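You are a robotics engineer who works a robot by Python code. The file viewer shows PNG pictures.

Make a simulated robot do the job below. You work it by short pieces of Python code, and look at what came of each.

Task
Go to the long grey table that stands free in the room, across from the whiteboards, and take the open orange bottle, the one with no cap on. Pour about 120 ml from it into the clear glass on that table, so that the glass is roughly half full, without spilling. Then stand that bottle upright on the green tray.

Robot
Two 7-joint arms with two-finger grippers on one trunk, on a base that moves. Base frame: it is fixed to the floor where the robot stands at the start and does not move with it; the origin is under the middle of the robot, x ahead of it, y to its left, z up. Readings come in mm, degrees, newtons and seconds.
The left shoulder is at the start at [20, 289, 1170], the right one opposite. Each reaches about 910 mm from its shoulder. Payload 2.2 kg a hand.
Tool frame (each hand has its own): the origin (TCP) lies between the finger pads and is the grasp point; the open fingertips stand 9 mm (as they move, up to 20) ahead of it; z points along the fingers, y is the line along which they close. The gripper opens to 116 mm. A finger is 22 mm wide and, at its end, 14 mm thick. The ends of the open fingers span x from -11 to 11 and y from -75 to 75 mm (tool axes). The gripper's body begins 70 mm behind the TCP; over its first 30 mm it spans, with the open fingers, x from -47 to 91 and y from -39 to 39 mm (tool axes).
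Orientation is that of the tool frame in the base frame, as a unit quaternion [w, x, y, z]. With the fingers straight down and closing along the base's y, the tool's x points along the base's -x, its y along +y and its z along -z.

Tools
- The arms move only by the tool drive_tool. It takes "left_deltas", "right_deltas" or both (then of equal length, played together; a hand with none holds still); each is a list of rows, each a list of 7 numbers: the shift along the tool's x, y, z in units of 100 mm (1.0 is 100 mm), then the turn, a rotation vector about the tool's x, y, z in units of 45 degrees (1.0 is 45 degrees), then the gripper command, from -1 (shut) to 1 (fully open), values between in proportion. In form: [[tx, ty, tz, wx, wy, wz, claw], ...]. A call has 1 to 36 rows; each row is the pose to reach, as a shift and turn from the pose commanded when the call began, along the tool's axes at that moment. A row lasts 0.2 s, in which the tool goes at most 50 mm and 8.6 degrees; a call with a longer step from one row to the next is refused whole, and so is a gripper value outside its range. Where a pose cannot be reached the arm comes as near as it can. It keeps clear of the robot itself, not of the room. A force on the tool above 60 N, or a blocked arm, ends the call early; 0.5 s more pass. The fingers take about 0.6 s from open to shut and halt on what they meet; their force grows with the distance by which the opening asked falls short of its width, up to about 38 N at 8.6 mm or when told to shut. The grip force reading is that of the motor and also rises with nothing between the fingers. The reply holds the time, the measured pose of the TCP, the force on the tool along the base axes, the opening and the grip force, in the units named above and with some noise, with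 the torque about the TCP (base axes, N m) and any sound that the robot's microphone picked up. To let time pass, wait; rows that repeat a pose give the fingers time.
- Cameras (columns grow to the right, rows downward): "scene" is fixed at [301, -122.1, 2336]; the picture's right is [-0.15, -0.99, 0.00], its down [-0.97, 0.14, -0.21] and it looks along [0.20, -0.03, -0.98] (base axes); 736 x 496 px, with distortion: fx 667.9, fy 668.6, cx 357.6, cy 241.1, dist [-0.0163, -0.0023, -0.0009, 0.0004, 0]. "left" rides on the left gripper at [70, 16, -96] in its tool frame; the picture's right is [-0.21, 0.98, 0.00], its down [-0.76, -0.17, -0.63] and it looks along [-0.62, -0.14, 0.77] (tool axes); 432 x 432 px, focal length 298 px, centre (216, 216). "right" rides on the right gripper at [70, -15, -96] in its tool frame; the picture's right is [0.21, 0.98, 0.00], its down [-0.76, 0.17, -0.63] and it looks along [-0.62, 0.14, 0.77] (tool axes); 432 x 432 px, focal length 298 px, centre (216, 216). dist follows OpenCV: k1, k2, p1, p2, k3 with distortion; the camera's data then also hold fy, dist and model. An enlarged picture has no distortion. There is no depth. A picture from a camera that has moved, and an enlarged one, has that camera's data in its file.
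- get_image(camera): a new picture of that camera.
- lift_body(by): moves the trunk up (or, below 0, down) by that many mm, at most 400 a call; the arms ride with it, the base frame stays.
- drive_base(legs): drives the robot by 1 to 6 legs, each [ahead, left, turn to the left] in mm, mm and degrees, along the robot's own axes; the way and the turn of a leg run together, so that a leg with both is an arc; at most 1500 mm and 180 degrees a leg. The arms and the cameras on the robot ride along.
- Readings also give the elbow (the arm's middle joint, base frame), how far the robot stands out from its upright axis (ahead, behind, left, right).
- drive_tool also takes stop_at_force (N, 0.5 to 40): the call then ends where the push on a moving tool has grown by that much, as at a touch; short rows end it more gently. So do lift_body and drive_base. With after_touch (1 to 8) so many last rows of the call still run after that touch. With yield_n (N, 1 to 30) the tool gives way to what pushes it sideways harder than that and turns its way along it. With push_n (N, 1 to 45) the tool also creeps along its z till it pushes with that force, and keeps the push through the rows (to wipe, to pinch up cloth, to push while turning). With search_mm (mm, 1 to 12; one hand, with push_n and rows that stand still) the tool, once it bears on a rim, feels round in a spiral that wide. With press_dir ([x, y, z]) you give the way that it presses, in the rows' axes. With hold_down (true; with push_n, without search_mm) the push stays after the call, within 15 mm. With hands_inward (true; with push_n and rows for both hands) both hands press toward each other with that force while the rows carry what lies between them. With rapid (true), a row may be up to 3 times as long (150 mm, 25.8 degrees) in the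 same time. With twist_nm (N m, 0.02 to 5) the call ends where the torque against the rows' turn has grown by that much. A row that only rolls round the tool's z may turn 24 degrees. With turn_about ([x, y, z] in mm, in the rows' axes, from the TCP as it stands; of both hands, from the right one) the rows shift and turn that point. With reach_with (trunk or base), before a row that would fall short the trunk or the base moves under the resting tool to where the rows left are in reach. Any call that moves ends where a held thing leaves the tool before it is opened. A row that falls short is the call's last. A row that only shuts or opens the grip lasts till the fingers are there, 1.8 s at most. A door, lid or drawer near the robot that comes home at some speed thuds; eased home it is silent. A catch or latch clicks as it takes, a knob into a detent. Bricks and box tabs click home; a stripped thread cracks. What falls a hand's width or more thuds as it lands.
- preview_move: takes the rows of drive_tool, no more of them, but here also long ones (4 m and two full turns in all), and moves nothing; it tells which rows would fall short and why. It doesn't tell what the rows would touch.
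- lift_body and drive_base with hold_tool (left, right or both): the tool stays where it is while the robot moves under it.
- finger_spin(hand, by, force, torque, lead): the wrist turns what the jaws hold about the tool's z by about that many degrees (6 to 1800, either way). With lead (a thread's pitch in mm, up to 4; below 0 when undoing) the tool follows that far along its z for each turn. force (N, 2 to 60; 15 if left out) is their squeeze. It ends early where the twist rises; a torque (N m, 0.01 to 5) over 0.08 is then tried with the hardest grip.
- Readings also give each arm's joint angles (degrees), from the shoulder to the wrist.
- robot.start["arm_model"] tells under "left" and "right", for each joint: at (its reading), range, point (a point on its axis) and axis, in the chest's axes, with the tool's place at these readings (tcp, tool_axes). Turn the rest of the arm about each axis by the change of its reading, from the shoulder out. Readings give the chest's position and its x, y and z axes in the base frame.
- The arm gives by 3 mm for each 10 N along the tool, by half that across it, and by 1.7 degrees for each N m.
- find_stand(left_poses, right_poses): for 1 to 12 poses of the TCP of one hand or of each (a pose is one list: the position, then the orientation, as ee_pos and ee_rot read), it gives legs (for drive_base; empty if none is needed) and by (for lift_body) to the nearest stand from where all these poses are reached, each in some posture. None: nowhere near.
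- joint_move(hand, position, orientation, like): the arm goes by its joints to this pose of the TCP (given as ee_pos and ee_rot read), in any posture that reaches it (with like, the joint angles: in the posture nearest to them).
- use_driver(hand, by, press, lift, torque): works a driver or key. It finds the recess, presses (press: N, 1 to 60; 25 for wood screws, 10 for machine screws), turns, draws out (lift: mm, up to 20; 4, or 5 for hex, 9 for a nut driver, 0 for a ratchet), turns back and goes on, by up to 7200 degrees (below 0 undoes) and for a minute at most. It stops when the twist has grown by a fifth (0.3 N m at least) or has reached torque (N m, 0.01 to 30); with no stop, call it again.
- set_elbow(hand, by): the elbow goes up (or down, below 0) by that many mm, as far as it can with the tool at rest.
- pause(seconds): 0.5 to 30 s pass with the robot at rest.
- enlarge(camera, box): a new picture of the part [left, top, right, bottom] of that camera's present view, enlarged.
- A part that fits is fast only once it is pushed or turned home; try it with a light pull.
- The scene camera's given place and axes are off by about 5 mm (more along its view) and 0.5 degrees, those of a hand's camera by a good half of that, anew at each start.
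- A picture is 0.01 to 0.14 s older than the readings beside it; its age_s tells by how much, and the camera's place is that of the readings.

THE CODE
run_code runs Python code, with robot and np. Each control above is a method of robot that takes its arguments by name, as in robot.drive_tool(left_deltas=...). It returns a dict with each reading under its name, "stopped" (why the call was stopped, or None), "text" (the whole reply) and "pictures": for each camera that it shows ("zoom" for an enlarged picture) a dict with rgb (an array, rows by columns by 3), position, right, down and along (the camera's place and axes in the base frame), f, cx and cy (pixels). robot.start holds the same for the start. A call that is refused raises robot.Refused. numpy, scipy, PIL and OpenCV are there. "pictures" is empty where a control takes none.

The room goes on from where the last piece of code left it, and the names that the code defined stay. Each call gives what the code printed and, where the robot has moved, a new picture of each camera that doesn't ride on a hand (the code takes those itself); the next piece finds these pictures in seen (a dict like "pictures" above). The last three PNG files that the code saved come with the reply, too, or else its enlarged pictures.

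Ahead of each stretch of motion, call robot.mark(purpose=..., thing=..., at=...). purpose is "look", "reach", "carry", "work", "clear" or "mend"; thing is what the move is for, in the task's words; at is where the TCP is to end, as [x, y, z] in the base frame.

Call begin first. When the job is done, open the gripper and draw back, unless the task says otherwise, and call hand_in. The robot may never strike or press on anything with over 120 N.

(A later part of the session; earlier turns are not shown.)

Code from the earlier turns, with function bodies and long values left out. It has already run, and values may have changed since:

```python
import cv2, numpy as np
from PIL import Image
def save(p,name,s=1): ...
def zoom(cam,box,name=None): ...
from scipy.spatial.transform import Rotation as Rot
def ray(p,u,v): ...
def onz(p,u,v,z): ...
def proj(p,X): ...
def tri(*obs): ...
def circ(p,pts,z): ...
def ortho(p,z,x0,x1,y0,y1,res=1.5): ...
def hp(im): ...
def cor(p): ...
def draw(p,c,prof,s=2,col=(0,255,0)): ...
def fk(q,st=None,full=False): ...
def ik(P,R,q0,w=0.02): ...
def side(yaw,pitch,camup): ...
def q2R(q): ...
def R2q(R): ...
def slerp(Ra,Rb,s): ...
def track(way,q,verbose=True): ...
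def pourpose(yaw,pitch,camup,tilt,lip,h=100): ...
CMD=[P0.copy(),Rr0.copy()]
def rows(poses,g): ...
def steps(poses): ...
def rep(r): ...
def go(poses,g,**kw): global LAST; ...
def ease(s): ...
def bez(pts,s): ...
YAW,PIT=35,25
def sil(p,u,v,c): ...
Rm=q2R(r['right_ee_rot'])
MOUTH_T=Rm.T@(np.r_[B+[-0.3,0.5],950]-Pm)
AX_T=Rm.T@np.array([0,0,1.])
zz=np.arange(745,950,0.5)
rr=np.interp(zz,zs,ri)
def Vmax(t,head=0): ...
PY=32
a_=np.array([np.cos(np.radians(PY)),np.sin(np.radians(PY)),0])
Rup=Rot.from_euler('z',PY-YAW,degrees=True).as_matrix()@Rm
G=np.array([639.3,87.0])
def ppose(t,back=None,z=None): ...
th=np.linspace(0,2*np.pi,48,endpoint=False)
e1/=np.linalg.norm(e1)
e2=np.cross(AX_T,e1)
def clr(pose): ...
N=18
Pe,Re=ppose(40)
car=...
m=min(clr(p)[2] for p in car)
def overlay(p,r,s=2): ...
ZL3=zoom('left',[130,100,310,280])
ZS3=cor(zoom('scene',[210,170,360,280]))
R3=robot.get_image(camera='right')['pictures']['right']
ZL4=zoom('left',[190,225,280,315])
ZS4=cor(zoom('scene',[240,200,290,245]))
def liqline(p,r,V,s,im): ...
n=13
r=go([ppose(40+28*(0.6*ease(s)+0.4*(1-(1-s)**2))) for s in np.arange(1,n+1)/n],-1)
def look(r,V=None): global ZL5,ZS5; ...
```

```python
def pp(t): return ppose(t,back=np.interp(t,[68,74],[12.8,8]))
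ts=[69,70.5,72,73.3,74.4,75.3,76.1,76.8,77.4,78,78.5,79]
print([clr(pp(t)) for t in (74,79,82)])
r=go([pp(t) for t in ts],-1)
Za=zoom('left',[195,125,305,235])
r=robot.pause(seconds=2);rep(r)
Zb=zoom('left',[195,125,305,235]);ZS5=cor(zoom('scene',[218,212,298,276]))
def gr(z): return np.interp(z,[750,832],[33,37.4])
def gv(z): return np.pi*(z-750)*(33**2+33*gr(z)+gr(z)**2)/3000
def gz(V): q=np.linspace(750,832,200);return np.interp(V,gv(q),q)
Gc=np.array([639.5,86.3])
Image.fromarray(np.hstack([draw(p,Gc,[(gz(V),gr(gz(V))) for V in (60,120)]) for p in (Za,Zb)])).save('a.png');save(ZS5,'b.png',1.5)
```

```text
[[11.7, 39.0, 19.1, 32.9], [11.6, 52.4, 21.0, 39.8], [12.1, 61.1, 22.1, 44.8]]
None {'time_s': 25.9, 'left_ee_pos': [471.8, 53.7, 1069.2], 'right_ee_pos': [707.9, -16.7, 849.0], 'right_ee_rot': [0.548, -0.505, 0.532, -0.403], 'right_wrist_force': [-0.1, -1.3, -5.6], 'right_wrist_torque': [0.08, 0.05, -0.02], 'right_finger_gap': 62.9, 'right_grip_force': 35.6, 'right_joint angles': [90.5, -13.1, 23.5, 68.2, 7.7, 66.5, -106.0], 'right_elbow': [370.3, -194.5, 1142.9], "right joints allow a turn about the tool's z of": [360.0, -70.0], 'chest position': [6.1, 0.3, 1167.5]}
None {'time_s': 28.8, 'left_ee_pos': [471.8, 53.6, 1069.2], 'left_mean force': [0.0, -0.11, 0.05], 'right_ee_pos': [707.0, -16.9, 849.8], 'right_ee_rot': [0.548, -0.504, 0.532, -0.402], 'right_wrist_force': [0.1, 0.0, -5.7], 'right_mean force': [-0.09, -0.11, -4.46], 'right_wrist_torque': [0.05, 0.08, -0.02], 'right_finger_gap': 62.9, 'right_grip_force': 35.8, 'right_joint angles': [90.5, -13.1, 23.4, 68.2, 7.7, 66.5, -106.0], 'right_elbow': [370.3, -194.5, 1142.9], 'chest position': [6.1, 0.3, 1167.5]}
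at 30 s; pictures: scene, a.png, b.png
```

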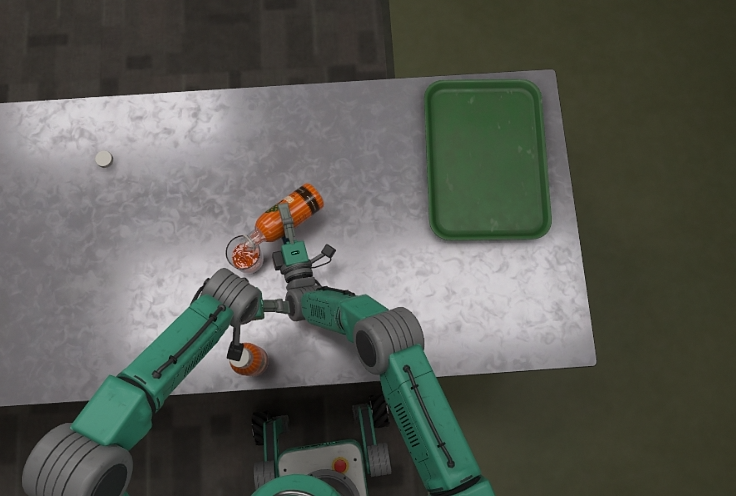

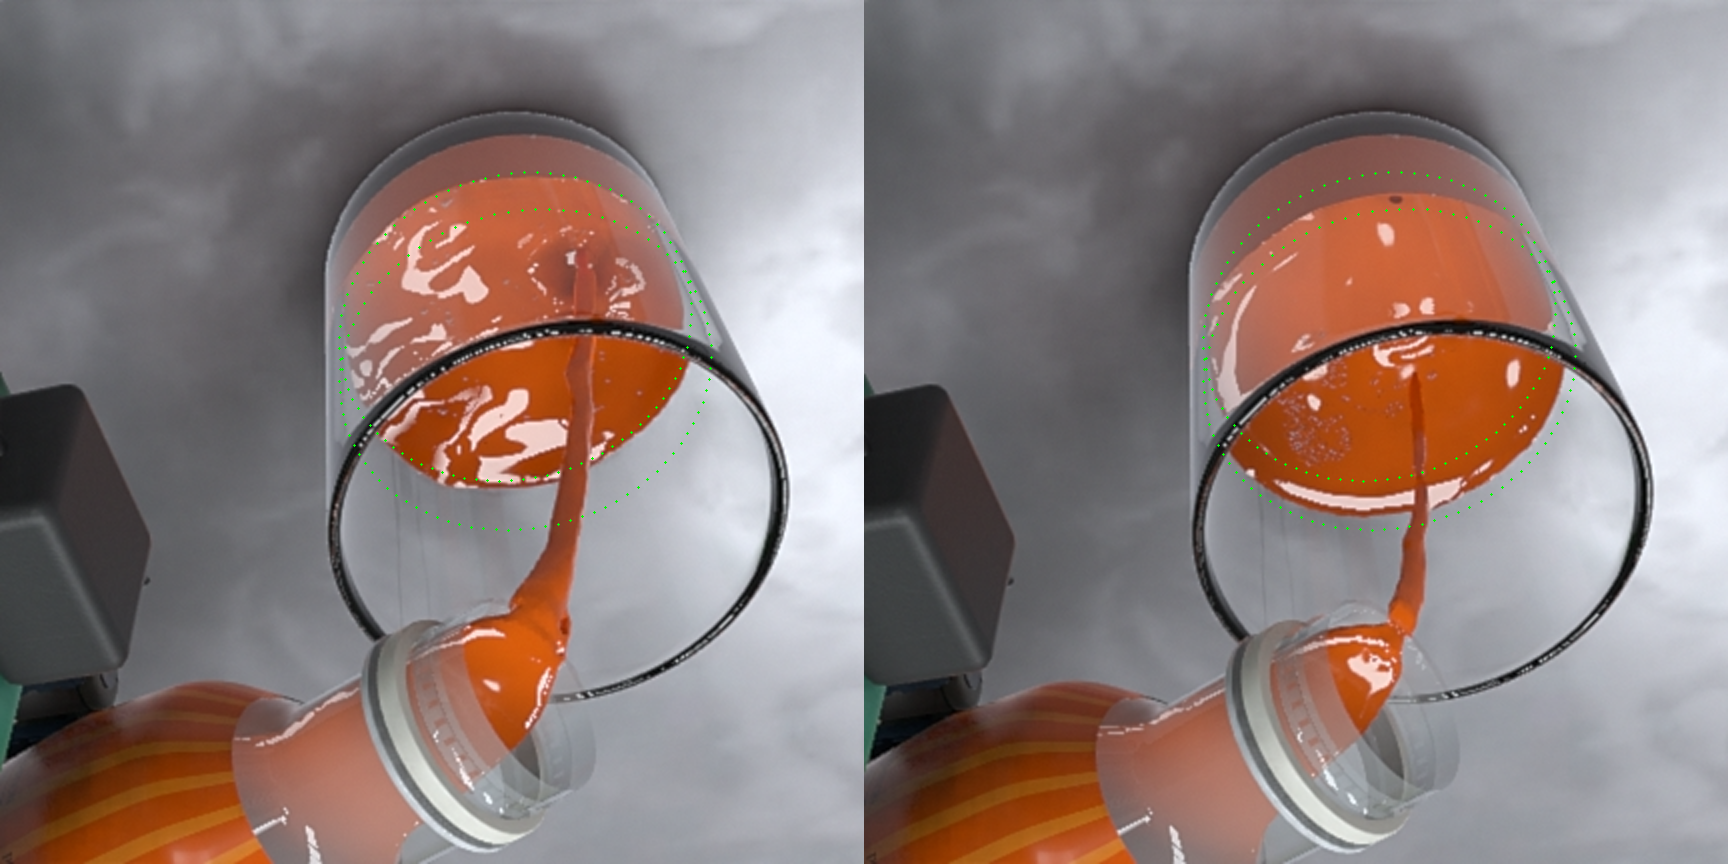

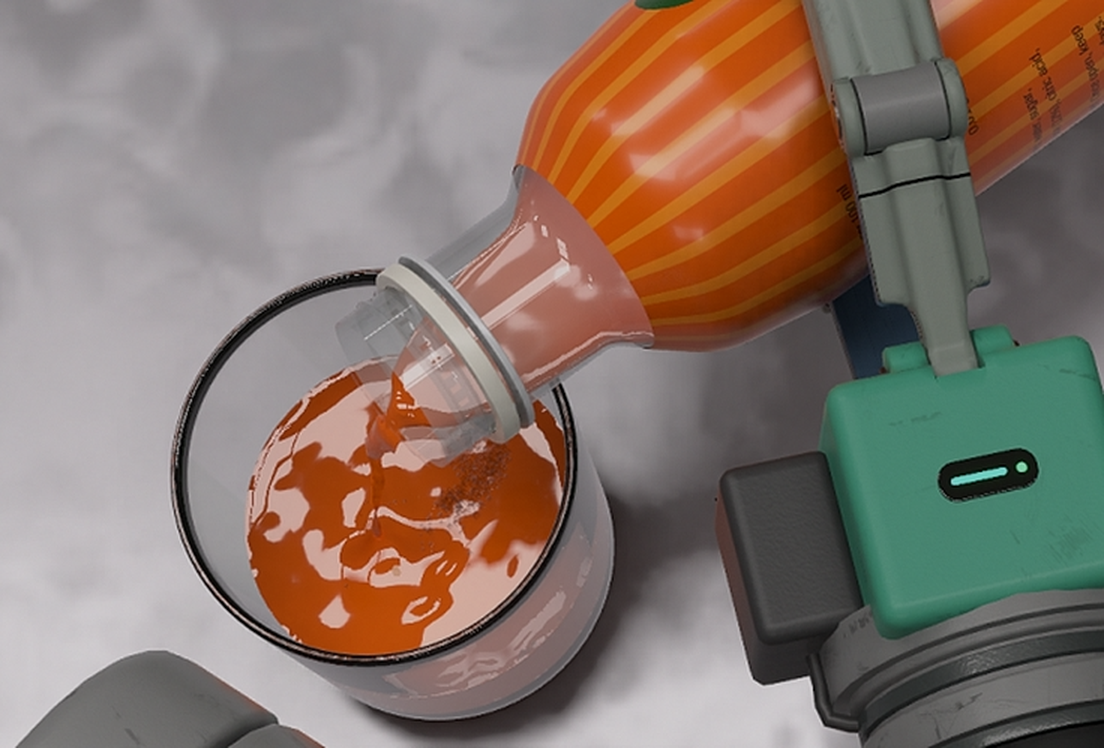

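```python
def level(p):
    im=np.asarray(p['rgb']).astype(float);m=(im[...,0]-im[...,2])>35
    q=np.arange(755,800,0.25);out=[]
    for a in np.radians([-35,-25,-15,-8]):
        uv=proj(p,np.c_[Gc[0]+gr(q)*np.cos(a),Gc[1]+gr(q)*np.sin(a),q]).round().astype(int)
        k=np.where(m[uv[:,1],uv[:,0]])[0];out.append(q[k[-1]] if len(k) else 750)
    return float(gv(np.median(out)))
print(level(Za),level(Zb))
r=go([pp(79.4),pp(79.8)],-1)
for i in range(9):
    Zc=zoom('left',[195,125,305,235]);v=level(Zc);print(i,round(v))
    if v>=117: break
r=go([pp(t) for t in (77.5,74,70,66.5,65)],-1)
r=robot.pause(seconds=4);rep(r)
Zd=zoom('left',[195,125,305,235]);ZS5=cor(zoom('scene',[218,212,298,276]));print(level(Zd))
Image.fromarray(np.hstack([draw(p,Gc,[(gz(V),gr(gz(V))) for V in (0,120)]) for p in (Zc,Zd)])).save('a.png');save(ZS5,'b.png',1.5)
```

```text
71.1291820484019 103.49774710458618
None {'time_s': 33.4, 'left_ee_pos': [471.7, 53.6, 1069.3], 'right_ee_pos': [707.3, -15.4, 851.1], 'right_ee_rot': [0.548, -0.507, 0.527, -0.407], 'right_wrist_force': [0.2, 0.3, -4.2], 'right_wrist_torque': [0.08, 0.02, 0.0], 'right_finger_gap': 62.9, 'right_grip_force': 34.9, 'right_joint angles': [90.6, -13.3, 23.2, 68.1, 7.9, 66.7, -106.5], 'right_elbow': [372.2, -192.2, 1142.5], "right joints allow a turn about the tool's z of": [360.0, -70.0], 'chest position': [6.0, 0.3, 1167.5]}
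0 128
None {'time_s': 35.7, 'left_ee_pos': [471.8, 53.6, 1069.2], 'right_ee_pos': [708.4, -16.5, 837.7], 'right_ee_rot': [0.563, -0.469, 0.603, -0.314], 'right_wrist_force': [0.1, -0.6, -4.2], 'right_wrist_torque': [0.09, 0.06, 0.01], 'right_finger_gap': 62.9, 'right_grip_force': 35.3, 'right_joint angles': [90.5, -10.0, 27.4, 69.1, 6.5, 60.9, -97.1], 'right_elbow': [375.5, -212.0, 1145.3], "right joints allow a turn about the tool's z of": [360.0, -90.0], 'chest position': [6.1, 0.2, 1167.5]}
None {'time_s': 39.9, 'left_ee_pos': [471.8, 53.5, 1069.2], 'left_mean force': [0.02, 0.0, 0.18], 'right_ee_pos': [708.4, -16.7, 837.8], 'right_ee_rot': [0.562, -0.47, 0.603, -0.315], 'right_wrist_force': [0.6, 0.1, -3.8], 'right_mean force': [0.03, -0.13, -4.33], 'right_wrist_torque': [0.15, 0.07, -0.01], 'right_finger_gap': 62.9, 'right_grip_force': 35.3, 'right_joint angles': [90.5, -10.0, 27.4, 69.1, 6.5, 61.0, -97.1], 'right_elbow': [375.5, -212.0, 1145.3], 'chest position': [6.1, 0.2, 1167.5]}
130.51321373851965
at 40 s; pictures: scene, a.png, b.png
```

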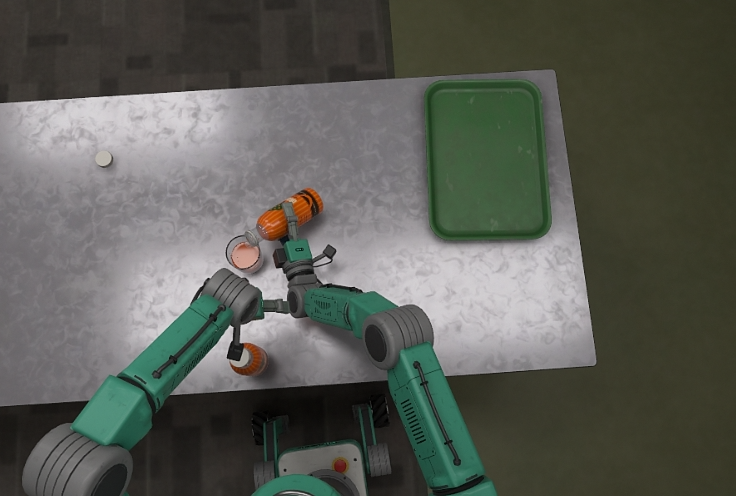

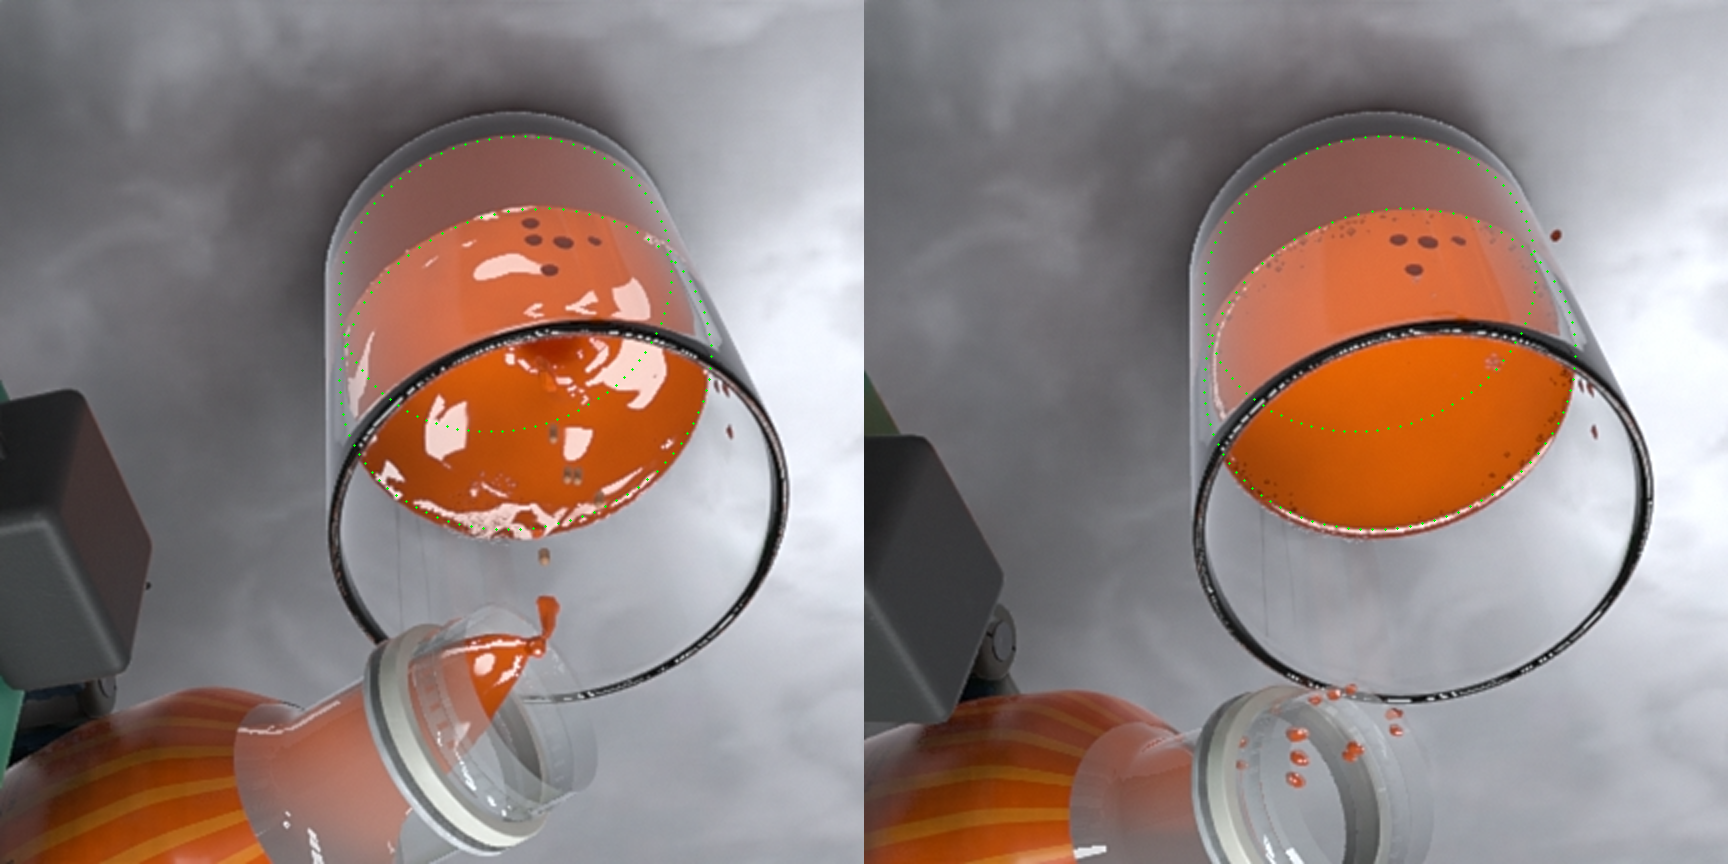

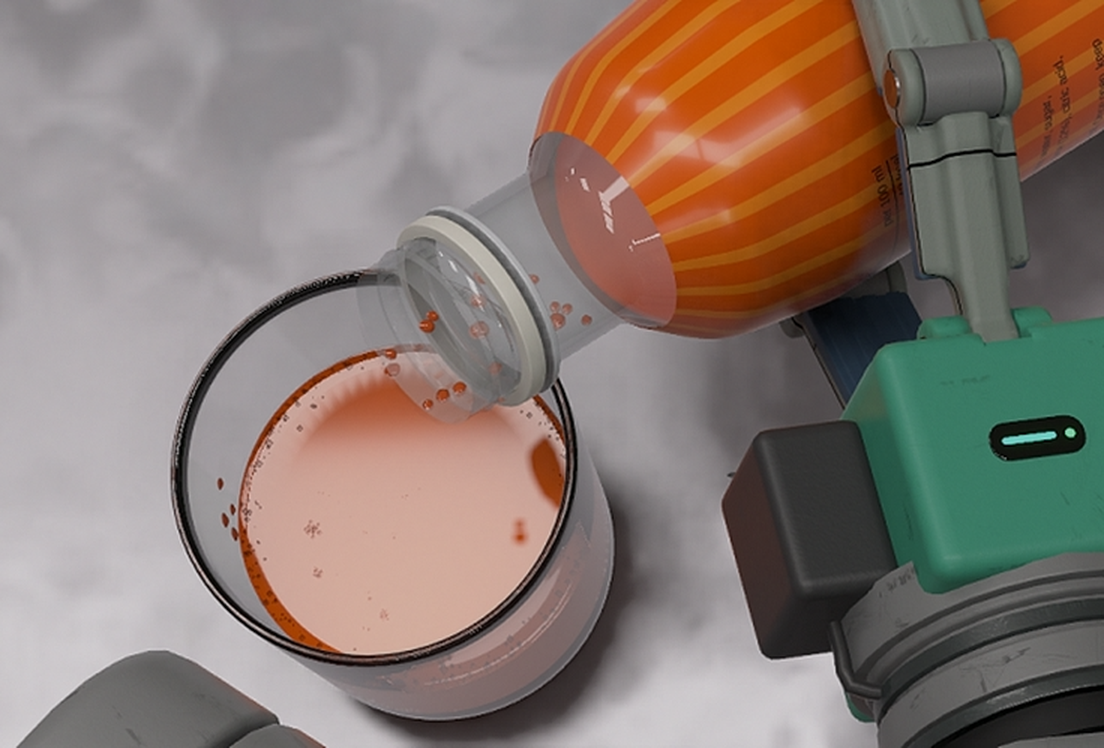

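```python
Rt=Rot.from_euler('z',-8-YAW,degrees=True).as_matrix()@Rm
Pt=np.array([745,-500,850.])
N=26
Pa,Ra=CMD[0].copy(),CMD[1].copy()
back=[]
for s in np.arange(1,N+1)/N:
    t=65*(1-ease(min(1,s/0.55)))
    yw=(-8-PY)*ease(np.clip((s-0.15)/0.75,0,1))
    R=Rot.from_euler('z',yw,degrees=True).as_matrix()@Rot.from_rotvec(-a_*np.radians(t)).as_matrix()@Rup
    xy=Pa[:2]+(Pt[:2]-Pa[:2])*ease(np.clip((s-0.02)/0.92,0,1))
    z=Pa[2]+(900-Pa[2])*ease(min(1,s/0.4))+(Pt[2]-900)*ease(np.clip((s-0.66)/0.34,0,1))
    back.append((np.r_[xy,z],R))
print(steps(back))
for p in back[:8]+back[8::2]: print(p[0].round(),clr(p))
txt=robot.preview_move(right_deltas=rows(back+[(Pt-[0,0,20],Rt),(Pt-[0,0,12]-110*Rt[:,2],Rt)],-1))['text'];print(txt)
assert 'every row' in txt and min(min(clr(p)) for p in back)>12
robot.mark(purpose='carry',thing='open orange bottle to the green tray',at=[745,-500,838])
r=go(back,-1)
ZS6=cor(zoom('scene',[410,120,590,270]));Image.fromarray(overlay(ZS6,r,1.5)).save('a.png')
R4=robot.get_image(camera='right')['pictures']['right'];save(R4,'b.png',2)
print(q2R(r['right_ee_rot'])@AX_T)
```

```text
(np.float64(30.408122145977657), np.float64(7.037936212281308))
[708. -17. 837.] [18.0, 24.5, 18.7, 31.2]
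[708. -22. 842.] [25.4, 26.4, 25.0, 36.3]
[709. -31. 848.] [38.4, 29.3, 39.0, 43.5]
[710. -44. 857.] [56.3, 33.1, 58.9, 50.0]
[711. -61. 866.] [78.9, 37.1, 71.7, 57.6]
[713. -81. 875.] [104.4, 41.6, 90.4, 66.1]
[ 715. -103.  884.] [131.7, 46.6, 111.9, 74.8]
[ 717. -129.  891.] [160.6, 51.7, 135.3, 83.2]
[ 719. -156.  897.] [189.3, 56.2, 161.5, 90.5]
[ 723. -213.  900.] [244.0, 60.6, 217.2, 98.6]
[ 728. -274.  900.] [297.8, 63.3, 275.0, 103.1]
[ 732. -333.  900.] [354.9, 64.1, 334.2, 104.1]
[ 736. -389.  900.] [409.6, 64.1, 386.4, 104.1]
[ 740. -436.  894.] [456.7, 58.5, 430.6, 98.5]
[ 743. -473.  880.] [493.0, 44.0, 463.9, 84.0]
[ 745. -495.  863.] [515.0, 27.5, 484.1, 67.4]
[ 745. -500.  852.] [520.0, 15.9, 488.5, 55.9]
every row is in reach
None {'time_s': 46.0, 'left_ee_pos': [471.2, 53.0, 1069.0], 'right_ee_pos': [743.8, -499.1, 853.4], 'right_ee_rot': [0.535, 0.063, 0.842, -0.039], 'right_wrist_force': [0.1, -0.2, -3.9], 'right_wrist_torque': [-0.01, -0.01, -0.05], 'right_finger_gap': 62.9, 'right_grip_force': 35.9, 'right_joint angles': [90.8, 45.3, 47.4, 71.4, -5.8, 27.9, -52.2], 'right_elbow': [293.4, -532.5, 1152.9], "right joints allow a turn about the tool's z of": [310.0, -310.0], 'chest position': [6.4, -3.7, 1169.9]}
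[ 0. -0.  1.]
at 46 s; pictures: scene, a.png, b.png
```

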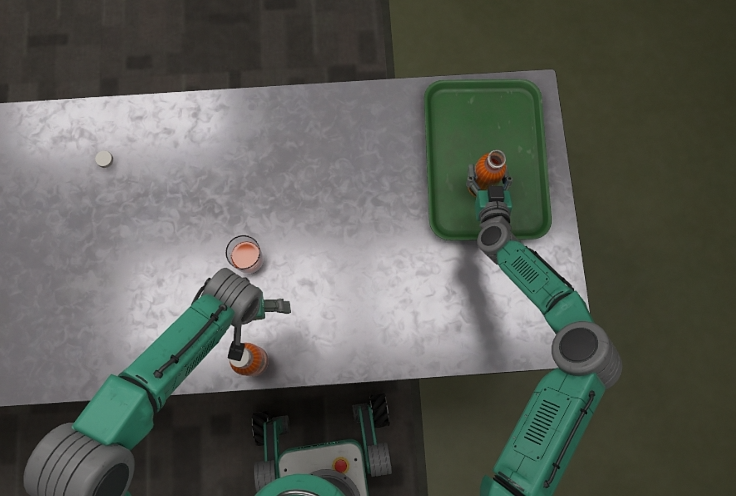

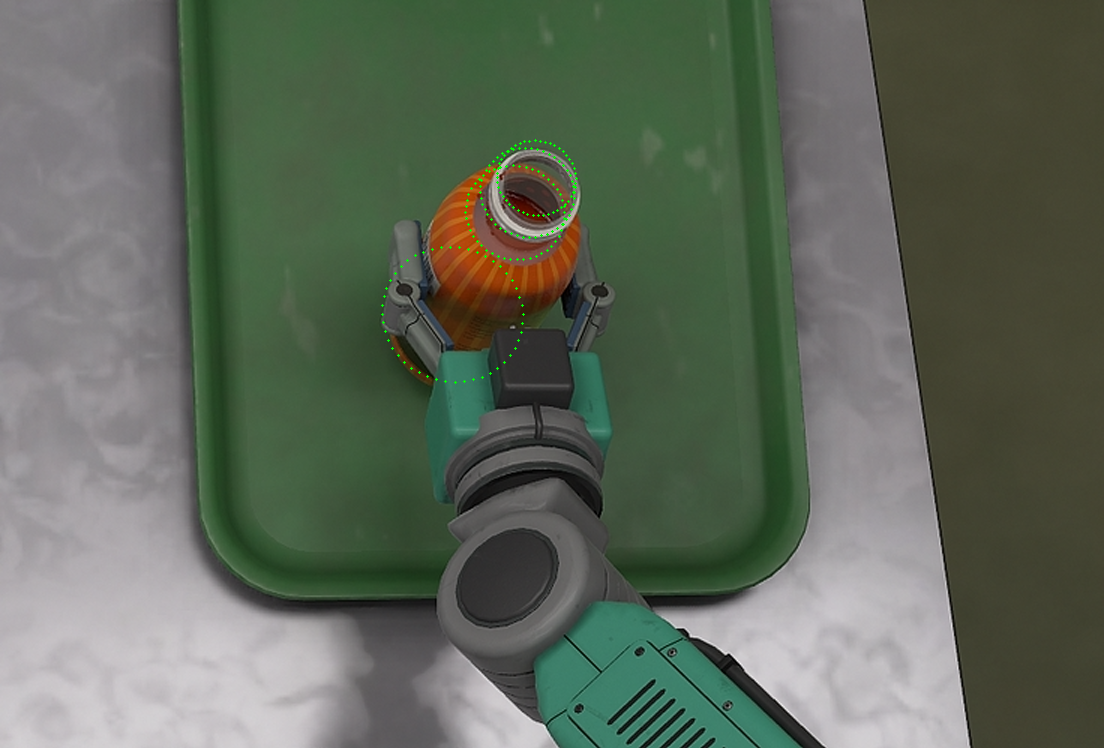

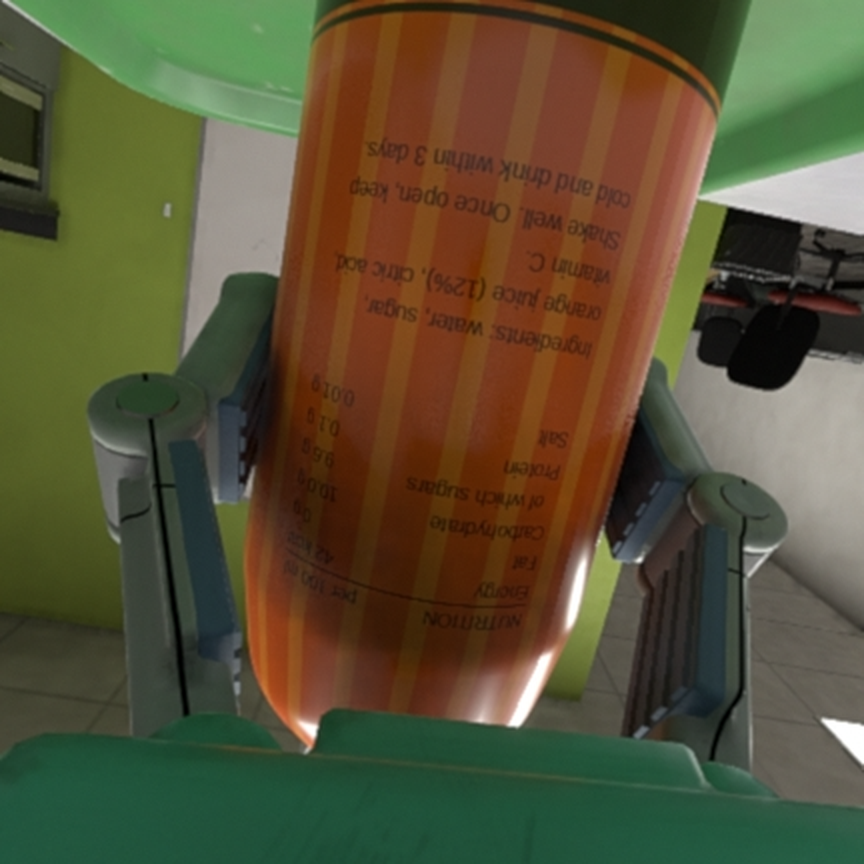

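```python
r=go([(Pt-[0,0,d],Rt) for d in (3.5,7,9.5,11.5,13,14.5,16,17.5,19,20.5,22,23.5)],-1,stop_at_force=3.5)
print(r['text'][:300]);print(np.round(q2R(r['right_ee_rot'])@AX_T*57.3,2))
```

```text
stopped in row 9 (right hand): the force on the tool changed by as much as was asked; the commanded pose now lies on the row's line, as far along as the tool got {'time_s': 48.2, 'left_ee_pos': [470.9, 53.1, 1069.0], 'right_ee_pos': [743.9, -500.3, 840.0], 'right_ee_rot': [0.536, 0.065, 0.841, -0.039], 'right_wrist_force': [-0.3, 0.1, -1.2], 'right_wrist_torque': [0.06, -0.09, -0.02], 'right_finger_gap': 62.9, 'right_grip_force': 35.2, 'right_joint angles': [88.4, 44.7, 48.6, 69.5, -8.2, 27.8, -50.1], 'right_elbow': [298.3, -527.2, 1138.0], "right joints allow a turn about the tool's z of": [310.0, -310.0], 'chest position': [5.4, -3.1, 1169.2]}
time_s: 48.2
left_ee_pos: [470.9, 53.1, 1069.0]
left_ee_rot: [-0.001, 0.0, 1.0, 0.0]
left_wrist_force: [-0.8, -0.1, 0.9]
left_wrist_torque: [0.02, 0.0, 0.02]
left_finger_gap: 114.3
left_grip_force: 0.1
left_joint angles: [146.3, -5.3, 33.0, 96.1, -17.2, -53.6, 41.0]
left_elbow: [242.8, 238.8, 1455.0
[-0.02 -0.23 57.3 ]
at 48 s; pictures: scene
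```

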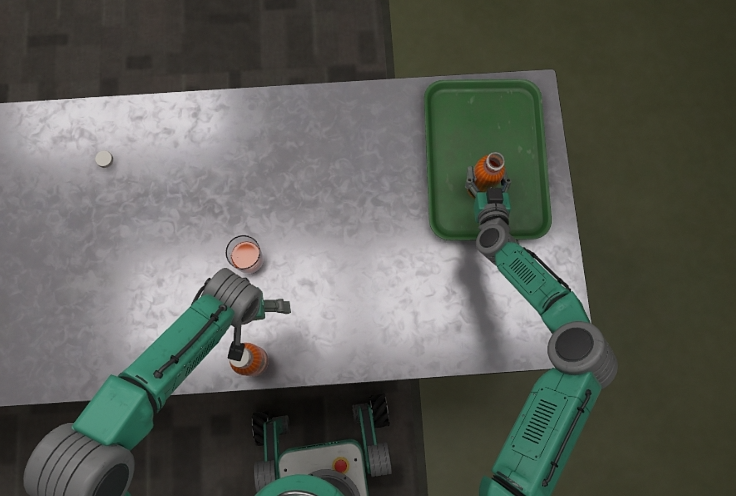

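```python
Pc,Rc=CMD[0].copy(),CMD[1].copy()
Pend=Pc-Rc[:,2]*150+[0,0,30]
robot.mark(purpose='clear',thing='open orange bottle',at=list(map(float,Pend)))
n=9
out=[(Pc,Rc)]+[(bez([Pc,Pc-Rc[:,2]*100,Pend],ease(s)),Rc) for s in np.arange(1,n+1)/n]
r=go(out,1)
Ze=zoom('scene',[410,110,590,260],'a.png');Zf=zoom('scene',[190,190,370,385],'b.png')
R5=robot.get_image(camera='right')['pictures']['right'];Zg=zoom('left',[170,110,330,270])
Image.fromarray(np.hstack([np.asarray(R5['rgb'])[::-1,::-1],np.asarray(Zg['rgb'])[::-1,::-1]]).astype(np.uint8)).resize((1728,864),Image.LANCZOS).save('c.png');print(level(Zg))
```

```text
None {'time_s': 52.1, 'left_ee_pos': [470.9, 53.2, 1069.0], 'right_ee_pos': [610.1, -479.0, 932.0], 'right_ee_rot': [0.537, 0.063, 0.841, -0.04], 'right_wrist_force': [0.0, -0.7, -0.1], 'right_wrist_torque': [-0.01, -0.02, 0.02], 'right_finger_gap': 113.9, 'right_grip_force': 0.0, 'right_joint angles': [111.2, 65.0, 38.3, 109.8, 0.0, 44.2, -67.0], 'right_elbow': [189.0, -609.3, 1207.2], "right joints allow a turn about the tool's z of": [270.0, -230.0], 'chest position': [4.4, -5.0, 1168.5]}
127.16345374728155
at 52 s; pictures: scene, a.png, b.png, c.png
```

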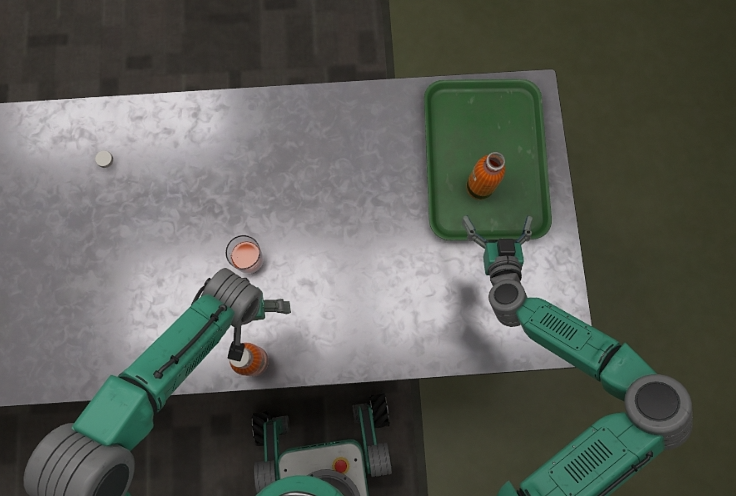

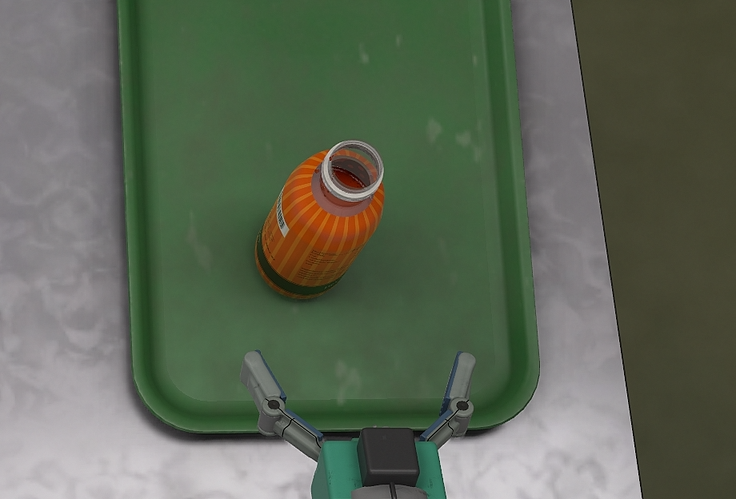

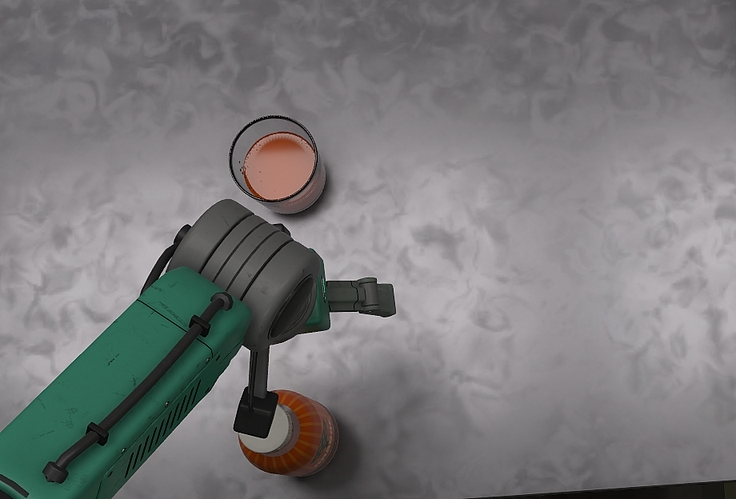

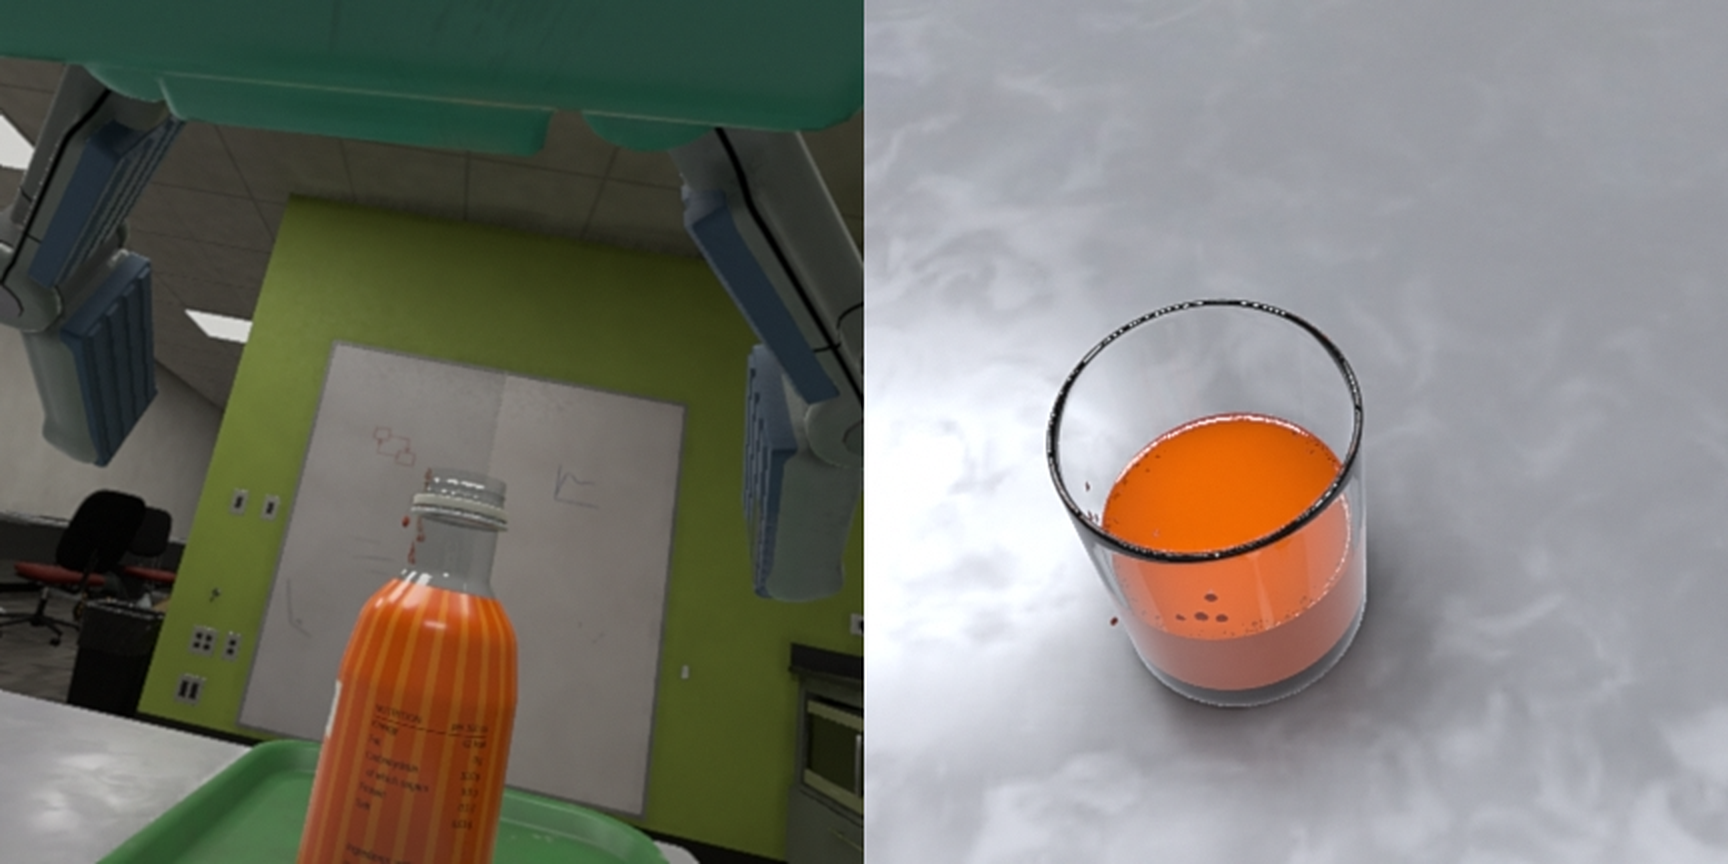

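Request:
hand_in()

```text
Handed in.
```

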